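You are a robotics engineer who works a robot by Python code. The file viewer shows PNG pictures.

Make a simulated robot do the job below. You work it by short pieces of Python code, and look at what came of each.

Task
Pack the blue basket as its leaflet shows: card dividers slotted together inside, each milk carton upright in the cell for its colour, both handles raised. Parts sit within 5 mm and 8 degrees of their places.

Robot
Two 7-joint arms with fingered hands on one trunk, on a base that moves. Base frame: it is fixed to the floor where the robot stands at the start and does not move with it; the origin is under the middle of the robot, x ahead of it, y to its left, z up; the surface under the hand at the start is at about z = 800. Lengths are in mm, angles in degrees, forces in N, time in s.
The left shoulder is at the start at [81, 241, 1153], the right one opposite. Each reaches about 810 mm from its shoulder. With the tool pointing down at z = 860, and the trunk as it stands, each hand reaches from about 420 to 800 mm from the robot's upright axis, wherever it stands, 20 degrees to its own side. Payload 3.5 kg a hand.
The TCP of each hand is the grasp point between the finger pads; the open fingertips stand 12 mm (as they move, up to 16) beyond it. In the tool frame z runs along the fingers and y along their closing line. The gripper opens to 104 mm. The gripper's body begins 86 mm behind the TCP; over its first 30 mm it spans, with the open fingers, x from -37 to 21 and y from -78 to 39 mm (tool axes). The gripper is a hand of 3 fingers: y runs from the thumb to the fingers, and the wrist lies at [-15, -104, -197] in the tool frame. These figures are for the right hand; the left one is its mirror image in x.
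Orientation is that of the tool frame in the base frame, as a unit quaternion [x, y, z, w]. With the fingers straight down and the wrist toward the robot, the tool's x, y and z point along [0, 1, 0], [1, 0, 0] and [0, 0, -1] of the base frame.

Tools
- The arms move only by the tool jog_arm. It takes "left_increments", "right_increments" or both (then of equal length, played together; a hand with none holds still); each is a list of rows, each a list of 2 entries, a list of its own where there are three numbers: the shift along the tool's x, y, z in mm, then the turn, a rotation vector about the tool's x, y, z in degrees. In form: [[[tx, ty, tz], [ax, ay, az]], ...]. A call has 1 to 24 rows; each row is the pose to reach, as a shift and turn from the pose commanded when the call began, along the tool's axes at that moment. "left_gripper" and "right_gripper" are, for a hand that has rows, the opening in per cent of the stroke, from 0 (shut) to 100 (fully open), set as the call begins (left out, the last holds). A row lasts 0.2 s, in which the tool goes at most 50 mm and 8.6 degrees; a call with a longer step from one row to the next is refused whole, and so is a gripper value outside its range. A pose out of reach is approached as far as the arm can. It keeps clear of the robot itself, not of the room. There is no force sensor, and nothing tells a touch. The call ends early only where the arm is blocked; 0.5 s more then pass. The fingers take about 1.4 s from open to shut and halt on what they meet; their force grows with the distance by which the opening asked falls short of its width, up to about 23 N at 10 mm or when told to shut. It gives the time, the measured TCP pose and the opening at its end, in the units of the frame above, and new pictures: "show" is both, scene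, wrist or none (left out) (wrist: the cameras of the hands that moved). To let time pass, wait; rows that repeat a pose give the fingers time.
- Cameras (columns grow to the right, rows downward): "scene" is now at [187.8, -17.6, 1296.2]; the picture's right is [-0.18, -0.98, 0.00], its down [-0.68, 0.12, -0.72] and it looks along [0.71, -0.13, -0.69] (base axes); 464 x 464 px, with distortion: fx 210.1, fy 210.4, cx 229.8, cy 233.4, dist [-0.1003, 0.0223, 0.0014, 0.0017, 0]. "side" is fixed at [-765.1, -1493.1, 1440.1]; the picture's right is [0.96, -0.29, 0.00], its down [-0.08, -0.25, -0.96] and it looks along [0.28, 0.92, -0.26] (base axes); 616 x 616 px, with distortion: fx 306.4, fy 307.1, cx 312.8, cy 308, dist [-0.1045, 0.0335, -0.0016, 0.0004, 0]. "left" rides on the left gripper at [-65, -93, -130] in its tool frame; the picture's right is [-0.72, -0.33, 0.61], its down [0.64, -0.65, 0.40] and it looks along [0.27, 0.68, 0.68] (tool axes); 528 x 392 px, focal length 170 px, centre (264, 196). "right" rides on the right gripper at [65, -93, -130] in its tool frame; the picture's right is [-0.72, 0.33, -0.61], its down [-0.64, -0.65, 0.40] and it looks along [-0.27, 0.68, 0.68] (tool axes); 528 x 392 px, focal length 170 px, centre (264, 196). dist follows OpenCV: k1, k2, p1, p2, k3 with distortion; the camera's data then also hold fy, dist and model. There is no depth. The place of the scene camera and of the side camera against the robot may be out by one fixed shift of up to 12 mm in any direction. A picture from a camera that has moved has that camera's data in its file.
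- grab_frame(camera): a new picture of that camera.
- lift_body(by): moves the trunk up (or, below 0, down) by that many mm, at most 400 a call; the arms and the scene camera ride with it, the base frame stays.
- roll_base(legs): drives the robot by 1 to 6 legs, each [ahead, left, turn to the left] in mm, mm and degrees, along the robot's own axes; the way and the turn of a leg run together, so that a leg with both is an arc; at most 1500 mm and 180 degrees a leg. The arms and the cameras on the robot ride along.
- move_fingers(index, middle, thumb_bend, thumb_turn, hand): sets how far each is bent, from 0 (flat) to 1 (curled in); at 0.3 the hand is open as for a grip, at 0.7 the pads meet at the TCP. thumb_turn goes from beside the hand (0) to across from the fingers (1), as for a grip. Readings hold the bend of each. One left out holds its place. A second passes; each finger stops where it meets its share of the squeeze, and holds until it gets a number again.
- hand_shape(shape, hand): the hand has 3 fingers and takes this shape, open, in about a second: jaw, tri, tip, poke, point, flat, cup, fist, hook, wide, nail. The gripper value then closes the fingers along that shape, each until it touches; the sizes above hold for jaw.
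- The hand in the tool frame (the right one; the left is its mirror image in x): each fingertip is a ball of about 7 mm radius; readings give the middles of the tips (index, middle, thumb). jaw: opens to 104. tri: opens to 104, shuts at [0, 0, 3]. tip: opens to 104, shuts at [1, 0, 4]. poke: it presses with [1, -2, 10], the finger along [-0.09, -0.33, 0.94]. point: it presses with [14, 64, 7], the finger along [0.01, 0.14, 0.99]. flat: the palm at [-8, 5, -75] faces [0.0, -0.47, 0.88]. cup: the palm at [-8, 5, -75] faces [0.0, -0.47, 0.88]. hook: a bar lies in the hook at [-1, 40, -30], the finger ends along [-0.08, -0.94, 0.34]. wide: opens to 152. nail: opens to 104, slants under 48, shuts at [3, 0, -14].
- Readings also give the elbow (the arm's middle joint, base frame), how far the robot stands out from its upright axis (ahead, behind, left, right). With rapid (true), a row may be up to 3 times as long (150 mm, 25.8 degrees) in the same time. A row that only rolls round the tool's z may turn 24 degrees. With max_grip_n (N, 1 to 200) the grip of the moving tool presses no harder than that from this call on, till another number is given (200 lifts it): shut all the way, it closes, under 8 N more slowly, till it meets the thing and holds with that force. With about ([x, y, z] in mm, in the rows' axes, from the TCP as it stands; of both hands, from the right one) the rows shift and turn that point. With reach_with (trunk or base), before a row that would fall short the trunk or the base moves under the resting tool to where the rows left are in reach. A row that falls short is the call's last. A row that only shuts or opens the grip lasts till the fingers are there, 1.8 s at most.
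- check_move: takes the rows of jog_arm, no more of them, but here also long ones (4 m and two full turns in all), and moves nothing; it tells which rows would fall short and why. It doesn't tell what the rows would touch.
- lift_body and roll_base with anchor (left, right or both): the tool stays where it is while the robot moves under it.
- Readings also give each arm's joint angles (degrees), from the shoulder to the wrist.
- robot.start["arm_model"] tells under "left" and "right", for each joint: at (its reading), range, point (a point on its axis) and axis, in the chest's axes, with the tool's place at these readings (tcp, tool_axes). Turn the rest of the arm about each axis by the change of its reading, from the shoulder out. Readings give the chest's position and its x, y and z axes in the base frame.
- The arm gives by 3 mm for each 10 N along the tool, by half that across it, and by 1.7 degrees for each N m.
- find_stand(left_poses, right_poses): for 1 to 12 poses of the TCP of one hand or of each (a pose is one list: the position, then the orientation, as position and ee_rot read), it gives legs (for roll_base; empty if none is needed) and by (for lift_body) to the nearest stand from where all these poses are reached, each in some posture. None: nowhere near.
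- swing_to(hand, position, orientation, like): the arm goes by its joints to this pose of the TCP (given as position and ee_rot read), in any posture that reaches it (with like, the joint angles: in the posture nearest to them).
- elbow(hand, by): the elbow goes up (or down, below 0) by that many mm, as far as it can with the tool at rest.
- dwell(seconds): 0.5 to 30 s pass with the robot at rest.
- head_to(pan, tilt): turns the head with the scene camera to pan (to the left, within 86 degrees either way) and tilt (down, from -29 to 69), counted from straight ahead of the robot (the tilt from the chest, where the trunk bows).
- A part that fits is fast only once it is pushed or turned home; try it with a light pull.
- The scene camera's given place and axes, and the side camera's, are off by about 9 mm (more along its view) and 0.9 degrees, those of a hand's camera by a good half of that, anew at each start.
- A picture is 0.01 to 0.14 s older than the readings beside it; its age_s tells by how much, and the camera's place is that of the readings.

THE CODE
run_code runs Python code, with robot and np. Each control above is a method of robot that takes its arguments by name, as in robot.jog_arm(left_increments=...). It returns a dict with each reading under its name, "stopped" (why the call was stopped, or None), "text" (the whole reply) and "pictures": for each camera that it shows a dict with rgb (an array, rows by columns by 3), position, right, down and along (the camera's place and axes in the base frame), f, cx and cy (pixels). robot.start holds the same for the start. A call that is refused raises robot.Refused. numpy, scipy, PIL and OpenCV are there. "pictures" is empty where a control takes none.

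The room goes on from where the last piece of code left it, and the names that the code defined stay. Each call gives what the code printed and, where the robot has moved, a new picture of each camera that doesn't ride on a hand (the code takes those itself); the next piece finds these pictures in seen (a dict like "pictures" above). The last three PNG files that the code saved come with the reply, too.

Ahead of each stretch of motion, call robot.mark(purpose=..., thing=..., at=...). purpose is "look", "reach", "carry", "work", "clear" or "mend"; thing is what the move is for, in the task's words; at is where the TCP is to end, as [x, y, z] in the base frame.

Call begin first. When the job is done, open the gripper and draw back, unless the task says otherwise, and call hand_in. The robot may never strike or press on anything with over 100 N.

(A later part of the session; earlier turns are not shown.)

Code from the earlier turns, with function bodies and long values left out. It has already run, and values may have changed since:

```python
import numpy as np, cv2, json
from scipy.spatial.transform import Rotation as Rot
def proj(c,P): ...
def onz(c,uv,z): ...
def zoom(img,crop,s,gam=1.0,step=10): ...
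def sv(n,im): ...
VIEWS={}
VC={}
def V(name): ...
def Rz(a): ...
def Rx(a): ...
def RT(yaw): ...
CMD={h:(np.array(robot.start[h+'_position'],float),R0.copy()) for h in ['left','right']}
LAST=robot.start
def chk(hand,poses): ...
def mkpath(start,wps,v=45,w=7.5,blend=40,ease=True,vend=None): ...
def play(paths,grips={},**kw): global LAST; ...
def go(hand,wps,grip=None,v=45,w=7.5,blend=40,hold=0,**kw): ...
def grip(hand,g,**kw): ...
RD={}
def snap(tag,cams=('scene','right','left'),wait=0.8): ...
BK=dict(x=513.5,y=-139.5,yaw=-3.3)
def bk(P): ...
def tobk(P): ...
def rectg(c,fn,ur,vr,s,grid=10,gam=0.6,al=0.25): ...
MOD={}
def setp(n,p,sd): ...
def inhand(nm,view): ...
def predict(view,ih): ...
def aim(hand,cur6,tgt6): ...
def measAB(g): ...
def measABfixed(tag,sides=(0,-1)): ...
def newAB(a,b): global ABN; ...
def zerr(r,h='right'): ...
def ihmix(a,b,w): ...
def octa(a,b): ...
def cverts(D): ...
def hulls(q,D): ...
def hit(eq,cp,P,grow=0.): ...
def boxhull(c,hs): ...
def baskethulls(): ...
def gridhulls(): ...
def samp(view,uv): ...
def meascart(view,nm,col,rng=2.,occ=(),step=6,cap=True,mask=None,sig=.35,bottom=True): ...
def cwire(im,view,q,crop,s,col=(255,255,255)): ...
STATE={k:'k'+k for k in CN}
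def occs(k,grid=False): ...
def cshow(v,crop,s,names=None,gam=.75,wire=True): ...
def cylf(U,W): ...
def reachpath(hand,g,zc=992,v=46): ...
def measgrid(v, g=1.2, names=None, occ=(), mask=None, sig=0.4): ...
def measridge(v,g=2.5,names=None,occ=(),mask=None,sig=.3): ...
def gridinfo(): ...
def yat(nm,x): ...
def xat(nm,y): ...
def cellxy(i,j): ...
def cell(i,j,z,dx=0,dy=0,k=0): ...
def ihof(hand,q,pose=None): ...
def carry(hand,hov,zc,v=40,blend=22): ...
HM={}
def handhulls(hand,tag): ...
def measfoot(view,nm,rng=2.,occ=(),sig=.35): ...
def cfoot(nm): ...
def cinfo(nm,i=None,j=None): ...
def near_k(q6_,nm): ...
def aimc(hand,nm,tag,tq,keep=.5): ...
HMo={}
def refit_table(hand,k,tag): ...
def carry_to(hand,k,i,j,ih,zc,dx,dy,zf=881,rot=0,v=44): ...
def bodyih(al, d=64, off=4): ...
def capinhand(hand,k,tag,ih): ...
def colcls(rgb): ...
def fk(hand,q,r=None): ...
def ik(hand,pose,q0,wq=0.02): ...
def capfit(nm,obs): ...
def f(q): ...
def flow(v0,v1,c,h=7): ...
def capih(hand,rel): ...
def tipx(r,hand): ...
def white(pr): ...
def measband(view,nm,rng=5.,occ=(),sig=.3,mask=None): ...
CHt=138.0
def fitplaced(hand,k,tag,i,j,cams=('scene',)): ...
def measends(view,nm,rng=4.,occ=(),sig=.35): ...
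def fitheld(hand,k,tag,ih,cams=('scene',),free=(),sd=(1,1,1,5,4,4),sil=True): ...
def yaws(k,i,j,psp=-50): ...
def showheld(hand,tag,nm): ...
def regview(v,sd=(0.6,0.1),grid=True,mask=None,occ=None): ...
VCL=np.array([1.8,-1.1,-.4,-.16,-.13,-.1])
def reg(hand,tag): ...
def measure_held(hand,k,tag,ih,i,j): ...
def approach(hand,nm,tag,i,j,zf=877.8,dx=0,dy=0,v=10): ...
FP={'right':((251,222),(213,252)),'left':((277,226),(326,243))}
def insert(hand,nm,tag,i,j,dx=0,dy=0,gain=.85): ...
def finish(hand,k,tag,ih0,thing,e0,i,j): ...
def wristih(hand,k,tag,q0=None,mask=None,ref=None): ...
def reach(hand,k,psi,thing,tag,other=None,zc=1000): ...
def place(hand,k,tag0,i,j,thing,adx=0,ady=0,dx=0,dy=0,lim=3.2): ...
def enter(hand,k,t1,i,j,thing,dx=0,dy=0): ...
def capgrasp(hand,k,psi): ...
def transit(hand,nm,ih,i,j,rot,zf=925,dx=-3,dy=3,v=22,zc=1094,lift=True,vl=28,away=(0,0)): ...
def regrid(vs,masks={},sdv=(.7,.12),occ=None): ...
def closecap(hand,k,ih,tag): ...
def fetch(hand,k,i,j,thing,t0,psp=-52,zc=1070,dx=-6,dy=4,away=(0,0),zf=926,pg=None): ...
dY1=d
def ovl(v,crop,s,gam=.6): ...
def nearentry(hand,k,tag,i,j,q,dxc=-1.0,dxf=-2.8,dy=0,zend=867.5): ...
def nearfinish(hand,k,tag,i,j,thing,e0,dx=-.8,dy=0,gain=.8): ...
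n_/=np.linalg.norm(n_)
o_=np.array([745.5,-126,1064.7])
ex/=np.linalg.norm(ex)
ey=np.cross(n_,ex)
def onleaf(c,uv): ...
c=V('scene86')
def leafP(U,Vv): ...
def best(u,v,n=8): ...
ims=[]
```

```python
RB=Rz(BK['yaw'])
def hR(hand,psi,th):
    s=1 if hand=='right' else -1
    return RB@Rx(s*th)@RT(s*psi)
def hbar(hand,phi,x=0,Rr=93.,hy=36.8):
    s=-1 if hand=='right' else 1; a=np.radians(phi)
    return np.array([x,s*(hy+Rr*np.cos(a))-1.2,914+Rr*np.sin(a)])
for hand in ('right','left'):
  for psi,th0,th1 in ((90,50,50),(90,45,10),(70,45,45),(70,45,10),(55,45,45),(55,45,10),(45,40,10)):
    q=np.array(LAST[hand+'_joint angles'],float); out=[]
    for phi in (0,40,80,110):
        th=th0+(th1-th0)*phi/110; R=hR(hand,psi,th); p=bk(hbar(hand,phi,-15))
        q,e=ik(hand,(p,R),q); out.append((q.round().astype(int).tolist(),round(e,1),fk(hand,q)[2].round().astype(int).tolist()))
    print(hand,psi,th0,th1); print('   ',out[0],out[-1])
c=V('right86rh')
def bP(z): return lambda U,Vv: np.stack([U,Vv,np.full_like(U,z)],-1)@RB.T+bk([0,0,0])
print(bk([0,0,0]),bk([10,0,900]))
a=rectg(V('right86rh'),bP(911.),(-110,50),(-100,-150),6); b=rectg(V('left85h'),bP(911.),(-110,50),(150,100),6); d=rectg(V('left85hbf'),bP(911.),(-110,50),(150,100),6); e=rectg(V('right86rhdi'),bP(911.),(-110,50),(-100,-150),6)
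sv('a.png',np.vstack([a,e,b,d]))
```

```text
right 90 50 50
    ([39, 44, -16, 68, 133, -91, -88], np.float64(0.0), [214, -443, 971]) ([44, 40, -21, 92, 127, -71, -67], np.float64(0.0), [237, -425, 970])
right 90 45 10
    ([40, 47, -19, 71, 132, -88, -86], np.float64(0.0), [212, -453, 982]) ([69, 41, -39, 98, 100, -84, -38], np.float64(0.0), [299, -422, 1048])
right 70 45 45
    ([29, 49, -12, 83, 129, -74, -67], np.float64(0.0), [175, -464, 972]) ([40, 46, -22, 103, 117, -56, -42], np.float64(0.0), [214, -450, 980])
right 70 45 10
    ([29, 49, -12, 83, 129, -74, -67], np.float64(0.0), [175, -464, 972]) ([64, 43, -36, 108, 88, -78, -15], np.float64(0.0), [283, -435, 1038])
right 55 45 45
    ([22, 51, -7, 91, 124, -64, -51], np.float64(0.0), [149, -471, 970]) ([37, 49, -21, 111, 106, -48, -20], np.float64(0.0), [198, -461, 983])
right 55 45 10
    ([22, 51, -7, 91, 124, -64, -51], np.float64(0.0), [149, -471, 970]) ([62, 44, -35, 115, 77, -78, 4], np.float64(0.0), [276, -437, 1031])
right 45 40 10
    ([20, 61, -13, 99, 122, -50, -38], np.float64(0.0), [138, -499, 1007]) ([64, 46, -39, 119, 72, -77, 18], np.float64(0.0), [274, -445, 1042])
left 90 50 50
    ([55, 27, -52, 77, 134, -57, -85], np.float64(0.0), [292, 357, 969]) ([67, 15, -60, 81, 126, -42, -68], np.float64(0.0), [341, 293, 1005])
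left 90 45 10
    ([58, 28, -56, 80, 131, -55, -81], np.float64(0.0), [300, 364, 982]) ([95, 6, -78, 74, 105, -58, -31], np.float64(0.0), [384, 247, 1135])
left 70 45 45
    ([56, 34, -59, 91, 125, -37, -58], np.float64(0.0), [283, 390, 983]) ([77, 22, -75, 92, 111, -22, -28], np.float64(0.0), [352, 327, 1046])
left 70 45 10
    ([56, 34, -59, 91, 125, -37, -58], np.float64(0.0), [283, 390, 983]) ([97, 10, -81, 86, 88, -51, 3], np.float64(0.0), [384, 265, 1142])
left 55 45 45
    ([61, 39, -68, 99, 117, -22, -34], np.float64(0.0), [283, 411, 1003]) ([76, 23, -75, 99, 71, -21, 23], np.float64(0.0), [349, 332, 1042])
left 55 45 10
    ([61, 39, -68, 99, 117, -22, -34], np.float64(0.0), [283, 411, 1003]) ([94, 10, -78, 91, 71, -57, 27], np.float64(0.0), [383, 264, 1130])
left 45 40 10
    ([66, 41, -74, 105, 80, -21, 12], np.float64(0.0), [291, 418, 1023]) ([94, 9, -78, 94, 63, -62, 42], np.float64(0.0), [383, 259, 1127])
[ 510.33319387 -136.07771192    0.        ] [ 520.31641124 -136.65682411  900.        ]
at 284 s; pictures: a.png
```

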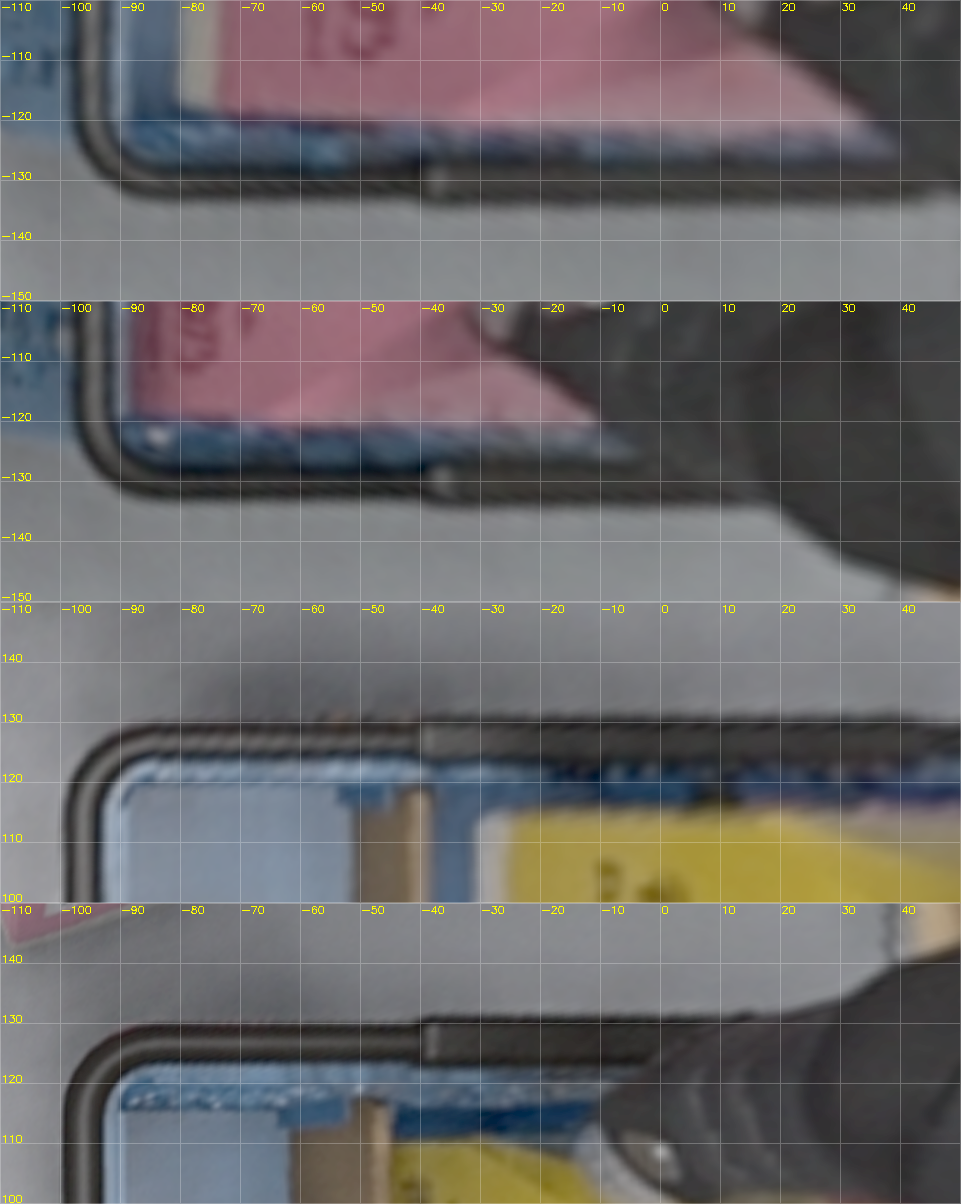

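```python
def hpose(hand,phi,th,psi=84,x=-18,rad=0.,tan=0.,back=0.):
    # TCP such that the bar lies between the tips (tool z=+3), with radial / tangential offsets
    s=-1 if hand=='right' else 1; a=np.radians(phi); R=hR(hand,psi,th)
    er=np.array([0,s*np.cos(a),np.sin(a)]); et=np.array([0,-s*np.sin(a),np.cos(a)])
    P=hbar(hand,phi,x)+rad*er+tan*et
    return bk(P)-R[:,2]*(3+back),R
print(hbar('right',-1.8),hbar('left',-1.8))
pre=hpose('right',-1.8,60,back=38); print(pre[0],tobk(pre[0]))
p,R=CMD['right']
from scipy.spatial.transform import Slerp
mid=Slerp([0,1],Rot.from_matrix([R,pre[1]]))
w=[(np.r_[p[:2],982],R),(bk([-42,-150,985]),mid(.45).as_matrix()),pre]
paR=mkpath((p,R),w,v=36,w=7,blend=20); print(len(paR))
q=np.array(LAST['right_joint angles'],float)
for P_,R_ in paR:
    q,e=ik('right',(P_,R_),q); print(tobk(P_).round(0),q.round(0),round(e,1),fk('right',q)[2].round(0))
print(chk('right',paR))
```

```text
[   0.         -130.95411011  911.07879941] [  0.         128.55411011 911.07879941]
[ 482.72343431 -301.21709605  931.57879941] [ -18.         -166.46115167  931.57879941]
14
[-63. -90. 959.] [ 82.  72. -70. 130.  76. -61.  21.] 0.0 [ 199. -518. 1127.]
[-62. -92. 979.] [ 85.  72. -68. 130.  80. -63.  20.] 0.0 [ 197. -519. 1133.]
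[ -58. -103.  983.] [ 82.  78. -67. 128.  87. -54.   9.] 0.0 [ 171. -529. 1137.]
[ -54. -115.  983.] [ 79.  82. -67. 125.  98. -46.  -6.] 0.0 [ 150. -534. 1140.]
[ -50. -127.  984.] [ 76.  85. -67. 120. 112. -42. -23.] 0.0 [ 136. -537. 1142.]
[ -46. -139.  984.] [ 73.  86. -67. 115. 128. -40. -42.] 0.0 [ 129. -539. 1142.]
[ -42. -149.  983.] [ 70.  86. -67. 109. 143. -43. -60.] 0.0 [ 129. -539. 1139.]
[ -38. -153.  975.] [ 66.  84. -67. 103. 155. -47. -74.] 0.0 [ 136. -537. 1131.]
[ -34. -156.  967.] [ 62.  81. -66.  97. 164. -52. -85.] 0.0 [ 147. -533. 1118.]
[ -30. -158.  958.] [ 48.  75. -51.  90. 164. -61. -89.] 0.0 [ 156. -526. 1087.]
[ -26. -161.  949.] [ 44.  69. -45.  81. 164. -69. -93.] 0.0 [ 170. -514. 1059.]
[ -22. -164.  940.] [ 44.  62. -43.  72. 164. -79. -96.] 0.0 [ 187. -498. 1035.]
[ -19. -166.  934.] [ 45.  58. -43.  64. 164. -86. -98.] 0.0 [ 201. -485. 1022.]
[ -18. -166.  932.] [ 46.  56. -43.  61. 164. -89. -99.] 0.0 [ 209. -478. 1017.]
every row is in reach
right fingertips at the last pose, as now bent (base frame): [[480.0, -282.0, 955.0], [497.0, -284.0, 954.0], [478.0, -313.0, 905.0]]
at 284 s; pictures: scene, side
```

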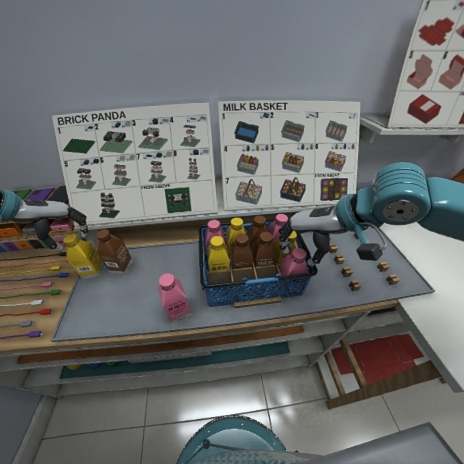

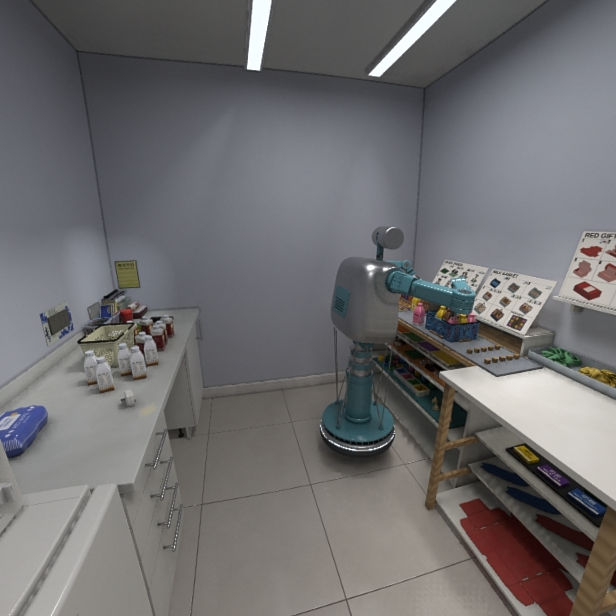

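```python
HPSI=78; HTH=57
pre=hpose('right',-1.8,HTH,psi=HPSI,back=38)
p,R=CMD['right']; mid=Slerp([0,1],Rot.from_matrix([R,pre[1]]))
w=[(np.r_[p[:2],982],R),(bk([-42,-150,985]),mid(.45).as_matrix()),pre]
paR=mkpath((p,R),w,v=36,w=7,blend=20)
robot.mark(purpose='clear',thing='pink milk carton',at=pre[0].round().tolist())
r=play({'right':paR}); snap('87',cams=('scene','right','left'),wait=.6)
sv('a.png',zoom(VIEWS['right87']['rgb'],(60,40,460,390),2.6,.7))
ihY1=wristih('left','Y1','87')
```

```text
right pos [ 482.5 -300.1  933.4] err [-0.3 -0.  -0. ] [ 0.02 -0.08  0.11] yaw 65.55 gap 42.3 tips [[5.8, 28.8, 4.1], [-11.2, 29.3, 3.3], [-0.2, -30.5, 3.7]] 
   q [42.0, 58.1, -37.9, 67.1, 160.8, -82.2, -91.8] elbow [193.2, -486.2, 1020.3]
t 286.6 stopped None chest [62.3, 0.8, 1157.0] base [3.6, -0.2, -0.0]
w87 64 [596.  317.5 947.    1.8   0.    0. ] [0.31 0.17 0.46 0.57] in hand [ 0.7 -0.5 -7.1]
at 287 s; pictures: scene, side, a.png
```

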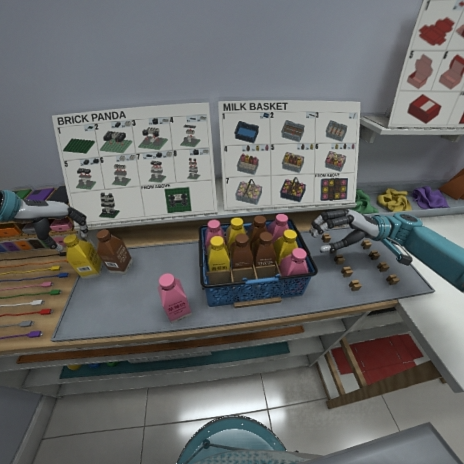

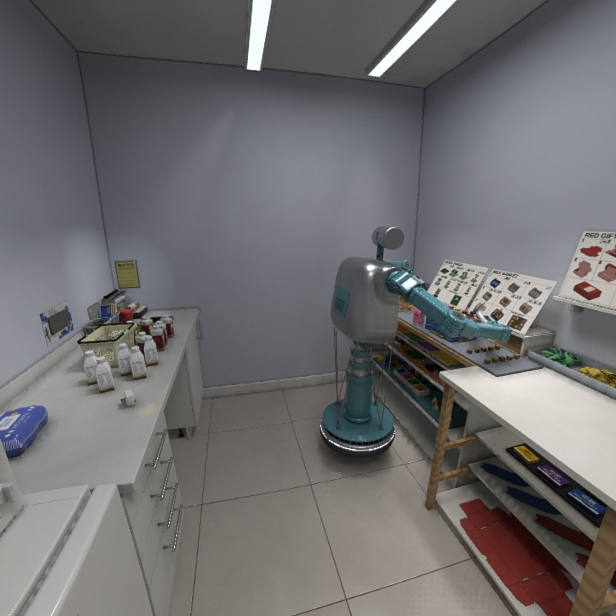

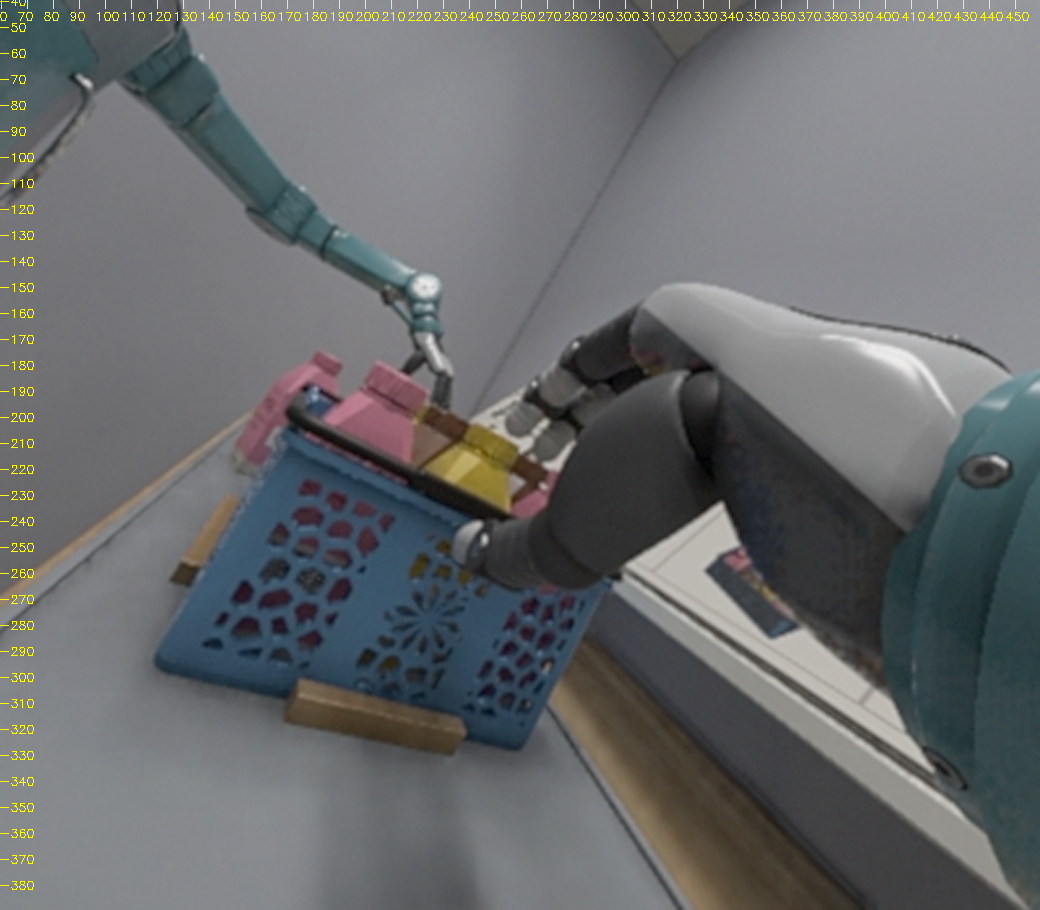

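```python
def carry(hand,k,ih,i,j,d,thing,t0,dx,dy,zc=1094,away=(0,0)):
    robot.mark(purpose='reach',thing=thing,at=CMD[hand][0].round().tolist())
    ok,ih1=closecap(hand,k,ih,t0+'g')
    if not ok: sv('b.png',zoom(VIEWS[hand+t0+'g']['rgb'],(200,160,350,300),7,.7)); return
    robot.mark(purpose='carry',thing=thing,at=np.r_[cell(i,j,0)[:2],944].round().tolist())
    play({hand:transit(hand,'k'+k,ih1,i,j,d,zf=926,dx=dx,dy=dy,zc=zc,away=away)})
    nm,e,ey=measure_held(hand,k,t0+'h',ih1,i,j); print(flow(hand+t0+'g',hand+t0+'h',FP[hand][0]))
    sv('b.png',showheld(hand,t0+'h',nm))
carry('left','Y1',ihY1,-1,2,dY1,'yellow milk carton','87',dx=2,dy=2)
```

```text
left pos [595.8 315.5 938.6] err [ 1.7 -0.2 -1.4] [-0.06 -0.15 -0.22] yaw -46.21 gap 22.0 tips [[-5.6, 18.8, 4.2], [12.3, 16.4, 3.7], [-0.9, -18.9, 2.1]] 
   q [92.5, 58.0, -82.3, 80.7, 102.7, -57.1, -28.7] elbow [262.3, 480.8, 1134.0]
t 288.5 stopped None chest [62.1, 0.8, 1157.1] base [3.6, -0.2, -0.0]
w87g 66 [596.2 317.4 947.1   1.5   0.    0. ] [0.32 0.17 0.56 0.47] in hand [ 0.8  0.  -7. ]
tips (array([1.1, 0.5]), np.float64(19.5)) ok True
left pos [ 451.1 -163.8 1055.6] err [ 0.5 -1.8 -1.4] [ 0.03 -0.03 -0.13] yaw -50.95 gap 21.5 tips [[-7.1, 18.7, 3.8], [10.4, 17.0, 4.0], [-1.1, -19.2, 2.6]] 
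   q [115.1, -1.0, -88.2, 88.9, 80.0, -63.7, 45.1] elbow [368.7, 207.6, 1239.8]
t 296.4 stopped None chest [59.9, -1.3, 1160.0] base [3.6, -0.2, -0.0]
left87h VC [ 0.75  0.2   0.32 -0.14 -0.02  0.06] leaf 8 0.07 ridge res [-0.0, -0.01]
scene87h VC [-0.1  -0.16  0.23  0.02 -0.    0.02] leaf 16 0.09 ridge res [0.05, 0.1, -0.05]
bands [1, 2, 2, 1] [('l', ('band', 1), 9, 0.04), ('s', ('band', 1), 9, 0.12), ('s', ('band', 2), 9, -0.42), ('l', ('end', 0), 3, -0.76), ('l', ('end', 1), 3, 0.07), ('s', ('end', 0), 3, -0.34), ('l', ('c',), 47, -0.06), ('s', ('c',), 37, -0.12)]
h87h cap [ -57.3  -29.5 1063.6] foot [-61.1 -30.3 926.3] yaw -2.3 sd [0.76 0.41 0.58 0.55 0.34 0.21]
   foot-cell [-1.5  0.5] cap-cell [2.2 1.3] yaw -2.5
[0.02 0.52 0.99]
at 296 s; pictures: scene, side, b.png
```

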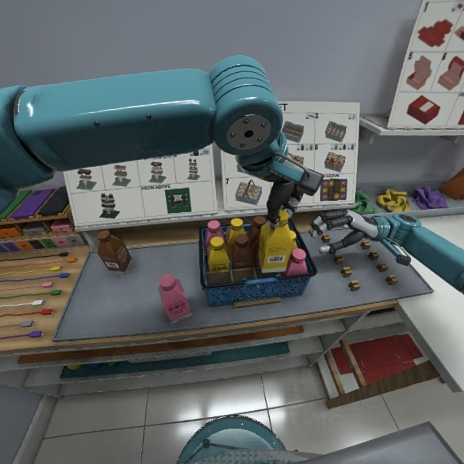

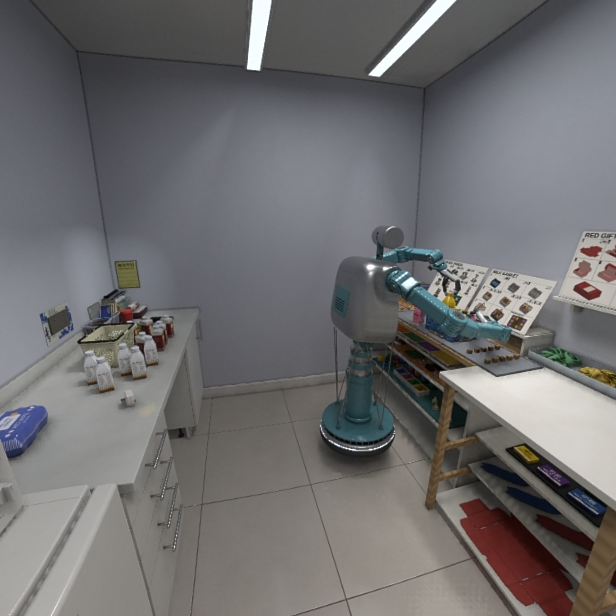

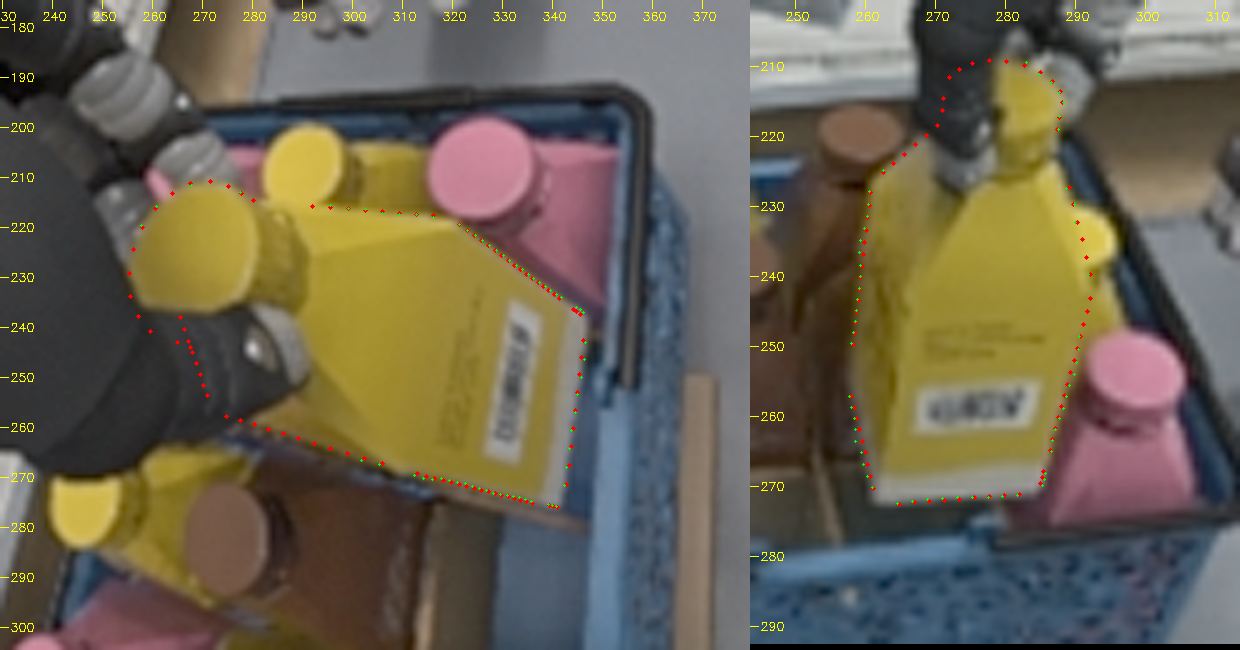

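```python
def nearapproach(hand,k,tag,i,j,dy=0,dx1=1.2,dx2=-1.3):
    nm='h'+tag
    w=[aimc(hand,nm,tag,cell(i,j,z+CHt,dx,dy),keep=.45) for z,dx in ((918,dx1),(901,dx1),(878,dx2))]
    go(hand,w,v=10,w=2,blend=5)
    ih=inhand(nm,hand+tag); t=tag+'b'; snap(t,cams=('scene',hand),wait=.6)
    if hand=='left': VC[hand+t]=VCL.copy()
    fl=[flow(hand+tag,hand+t,c_) for c_ in FP[hand]]; print('flow',fl)
    setp('h'+t,predict(hand+t,ih),[1]*6); STATE[k]='h'+t; reg(hand,t)
    still=max(abs(fl[0][:2]).max(),abs(fl[1][:2]).max())<.5
    n2=fitheld(hand,k,t,ih,sd=(.6,.6,.6,.6,.25,.25) if still else (1,1,1,3,1.2,1.2)); cinfo(n2,i,j)
    sv('a.png',showheld(hand,t,n2)); return t
t=nearapproach('left','Y1','87h',-1,2,dy=.3)
```

```text
left pos [ 448.7 -164.4 1007.9] err [ 1.1 -1.3 -1.3] [-0.08  0.12  0.13] yaw -48.18 gap 21.5 tips [[-6.4, 18.1, 4.1], [10.4, 17.0, 4.0], [-0.2, -19.5, 2.9]] 
   q [111.6, -1.8, -93.0, 92.6, 71.0, -62.0, 53.8] elbow [374.0, 203.4, 1214.7]
t 298.3 stopped None chest [59.5, -1.3, 1160.0] base [3.6, -0.2, -0.0]
flow [array([-0.3 ,  0.13,  0.97]), array([-0.01,  0.57,  0.94])]
left87hb VC [ 1.45  0.09 -1.77 -0.12 -0.15  0.01] leaf 11 0.08 ridge res [-0.01, -0.01]
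scene87hb VC [-0.12 -0.08  0.04  0.02 -0.01  0.06] leaf 13 0.06 ridge res [0.04, 0.04]
bands [0, 1, 0, 1] [('s', ('band', 2), 5, 0.0), ('s', ('end', 1), 3, -0.08), ('l', ('c',), 50, -0.09), ('s', ('c',), 36, 0.11)]
h87hb cap [ -59.6  -30.6 1015.8] foot [-60.2 -30.7 878.5] yaw -0.4 sd [0.7  0.37 0.66 0.63 0.58 0.22]
   foot-cell [-0.6  0.2] cap-cell [-0.1  0.2] yaw -0.7
at 298 s; pictures: scene, side, a.png
```

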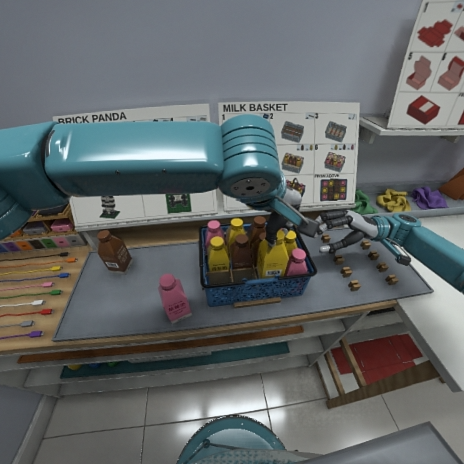

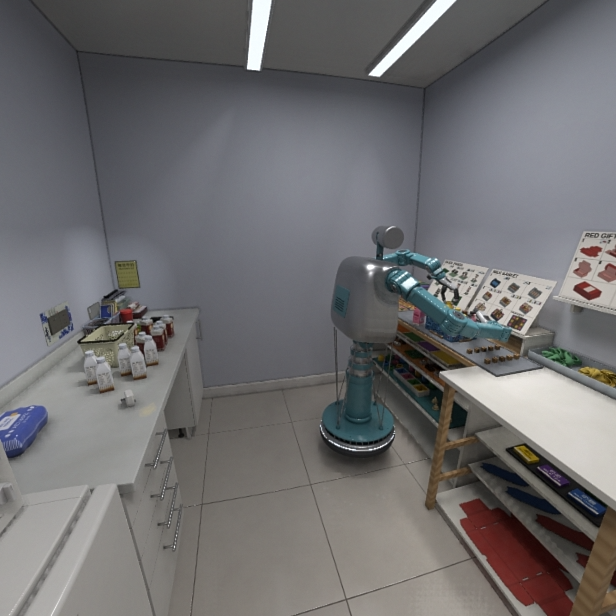

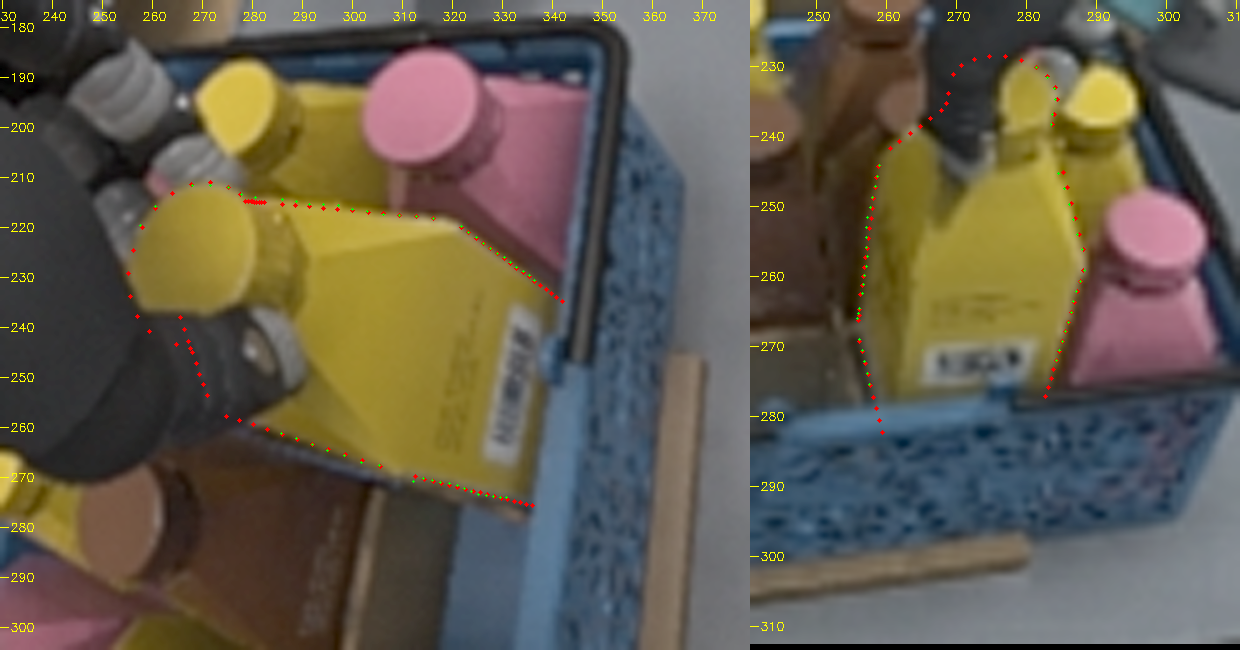

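```python
def nearin(hand,k,t,i,j,thing,dxc=-1.0,dxf=-2.6,dy=.3,fdy=0):
    e0=zerr(RD[t],hand); ih=inhand('h'+t,hand+t)
    e=nearentry(hand,k,t,i,j,MOD['h'+t]['p'],dxc=dxc,dxf=dxf,dy=dy,zend=866.5); t2=t+'i'
    if hand=='left': VC[hand+t2]=VCL.copy()
    fl=[flow(hand+t,hand+t2,c_) for c_ in FP[hand]]
    setp('h'+t2,predict(hand+t2,ih),[1]*6); STATE[k]='h'+t2; reg(hand,t2)
    nm=fitheld(hand,k,t2,ih,sd=(.8,.8,.7,2,.7,.7)); cinfo(nm,i,j); sv('a.png',showheld(hand,t2,nm))
    if cfoot(nm)[2]>869 or (e-e0>2.2 and e>.6): print('HOLD'); return False
    return nearfinish(hand,k,t2,i,j,thing,e,dx=-.7,dy=fdy,gain=.7)
ok=nearin('left','Y1','87hb',-1,2,'yellow milk carton',fdy=.3); print(ok)
```

```text
shift [-1.   0.1  0. ] foot tgt [-62.1 -30.5 877.8]
left pos [ 446.9 -162.8  998.1] err [0.2 0.2 0.2] [-0.1   0.19 -0.06] yaw -47.70 gap 21.5 tips [[-6.4, 18.1, 4.1], [10.4, 17.0, 4.0], [-0.2, -19.5, 2.9]] 
   q [109.4, -1.6, -91.9, 93.3, 68.9, -63.7, 54.5] elbow [377.0, 201.3, 1200.9]
t 299.8 stopped None chest [62.7, 0.6, 1156.5] base [3.6, -0.2, -0.0]
zerr -1.3 -> 0.2 flow [array([0.05, 0.07, 1.  ]), array([-0.35, -0.13,  0.77])]
left87hbi VC [ 1.32 -0.34 -0.86 -0.12 -0.13  0.  ] leaf 11 0.07 ridge res [-0.01, -0.01]
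scene87hbi VC [-0.19 -0.16  0.31  0.01 -0.01  0.06] leaf 16 0.07 ridge res [0.07, 0.05]
bands [0, 0, 0, 0] [('l', ('c',), 44, -0.04), ('s', ('c',), 34, 0.02)]
h87hbi cap [ -61.   -29.2 1004.3] foot [-61.9 -29.5 867. ] yaw -0.7 sd [0.55 0.35 0.53 0.74 0.53 0.33]
   foot-cell [-2.4  1.3] cap-cell [-1.5  1.6] yaw -0.9
left pos [ 449.4 -162.9  943.5] err [ 2.2  1.1 -0.5] [-0.2  -0.16 -0.19] yaw -47.20 gap 21.6 tips [[-6.4, 18.1, 4.1], [11.0, 18.0, 2.7], [-0.3, -18.9, 3.2]] 
   q [99.9, -1.8, -92.6, 93.9, 58.2, -64.6, 56.1] elbow [382.6, 202.0, 1151.8]
t 301.6 stopped None chest [62.7, 0.5, 1156.6] base [3.6, -0.2, -0.0]
left pos [ 448.3 -163.5  942.9] err [ 1.1  0.5 -1.1] [-0.2  -0.16 -0.19] yaw -47.20 gap 44.0 tips [[-5.4, 29.3, 4.4], [11.4, 27.4, 4.4], [-0.2, -30.1, 3.0]] 
   q [99.8, -1.8, -92.7, 93.9, 58.2, -64.6, 56.1] elbow [381.3, 203.6, 1150.8]
t 302.9 stopped None chest [62.7, 0.6, 1156.5] base [3.6, -0.2, -0.0]
fY1 cap [-59.7 -30.6 951.3] foot [-59.6 -30.4 814. ] yaw -0.8 sd [0.37 0.16 0.27 0.56 0.2  0.15]
   foot-cell [-0.1  0.4] cap-cell [-0.2  0.2] yaw -1.1
True
at 303 s; pictures: scene, side, a.png, b.png
```

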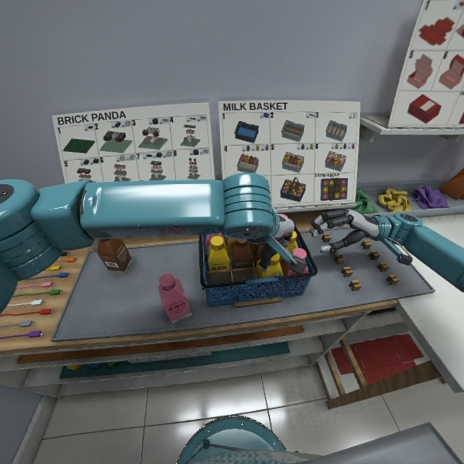

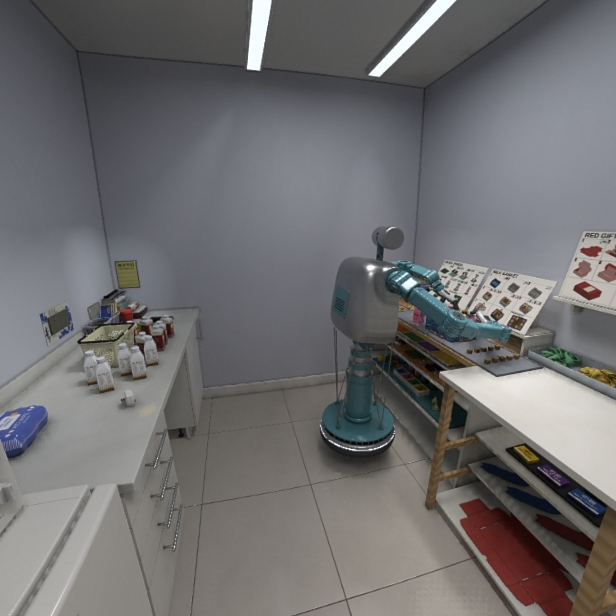

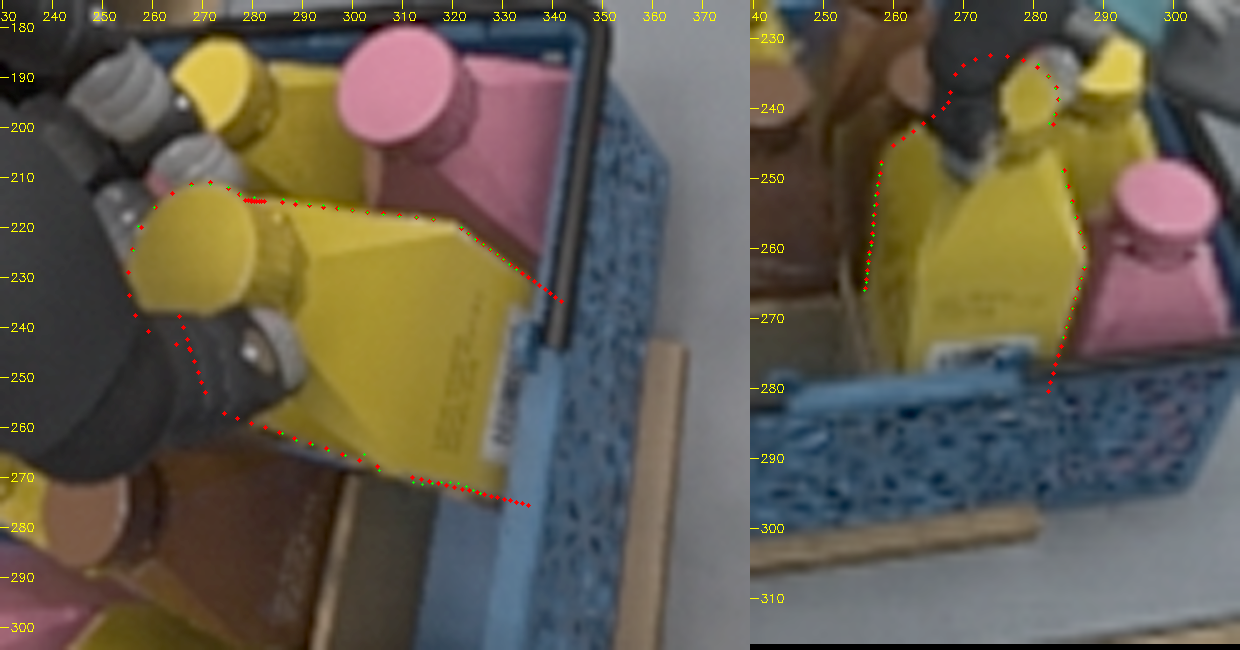

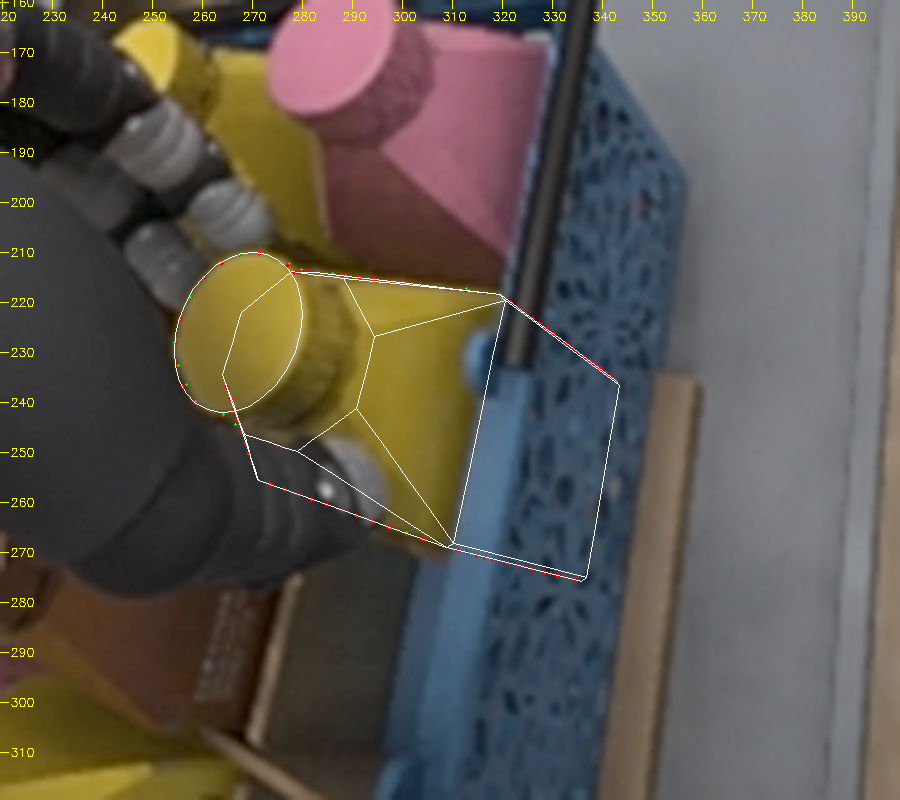

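```python
print(yaws('B1',-1,1,-52))
fetch('left','B1',-1,1,'brown milk carton','88',psp=-52,zc=1094,dx=3,dy=2)
```

```text
(np.float64(-65.34091295979431), np.float64(13.34091295979431))
grasp yaw -65.34091295979431 turn 13.34091295979431
left pos [594.5 231.7 940. ] err [-0.6  0.1  0.3] [ 0.    0.   -0.06] yaw -65.40 gap 46.7 tips [[-5.9, 30.6, 4.3], [11.3, 30.8, 3.8], [-0.5, -31.1, 2.4]] 
   q [89.9, 46.3, -76.8, 75.6, 105.5, -65.1, -41.7] elbow [308.4, 438.8, 1119.5]
t 306.7 stopped None chest [62.7, 0.6, 1156.7] base [3.6, -0.2, -0.0]
w88 61 [598.2 231.  946.6 -17.    0.    0. ] [0.25 0.22 0.5  0.62] in hand [ 1.2  1.1 -6. ]
left pos [594.6 231.5 940.2] err [-0.5 -0.1  0.5] [ 0.    0.   -0.06] yaw -65.40 gap 24.7 tips [[-7.0, 19.3, 3.6], [10.6, 17.4, 4.2], [0.0, -19.9, 3.2]] 
   q [89.9, 46.3, -76.8, 75.6, 105.5, -65.1, -41.6] elbow [308.4, 438.8, 1119.5]
t 308.2 stopped None chest [62.7, 0.7, 1156.7] base [3.6, -0.2, -0.0]
w88g 56 [598.2 231.2 946.6 -17.5   0.    0. ] [0.25 0.24 0.54 0.57] in hand [ 1.2  0.8 -5.8]
tips (array([-0.1,  0.3]), np.float64(20.2)) ok True
left pos [ 453.8 -100.8 1058.3] err [-0.1  1.8  0.7] [-0.    0.07  0.08] yaw -51.21 gap 0.1 tips [[-6.3, 4.6, 4.4], [10.7, 0.5, 2.6], [0.2, 0.2, 1.5]] 
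   q [114.1, 10.4, -86.0, 99.5, 80.5, -65.7, 43.3] elbow [376.2, 267.9, 1227.7]
t 314.8 stopped None chest [62.5, -0.1, 1155.4] base [3.6, -0.2, -0.0]
left88h VC [ 0.99  0.52 -1.69 -0.08 -0.03 -0.03] leaf 14 0.08 ridge res [-0.01]
scene88h VC [-0.17  0.1  -0.14 -0.01 -0.    0.03] leaf 23 0.04 ridge res [0.06]
bands [0, 0, 2, 1] [('l', ('end', 0), 3, 0.01), ('l', ('end', 1), 3, 0.51), ('s', ('end', 1), 3, 0.03), ('l', ('c',), 7, -0.36), ('s', ('c',), 7, -0.09)]
h88h cap [ -56.7   32.9 1064.8] foot [-52.3  33.4 927.6] yaw 3.6 sd [1.27 0.65 0.95 1.63 0.91 0.69]
   foot-cell [7.5 5. ] cap-cell [3.2 4.4] yaw 3.6
[ 2.5 -3.  -1. ]
at 315 s; pictures: scene, side, a.png, b.png
```

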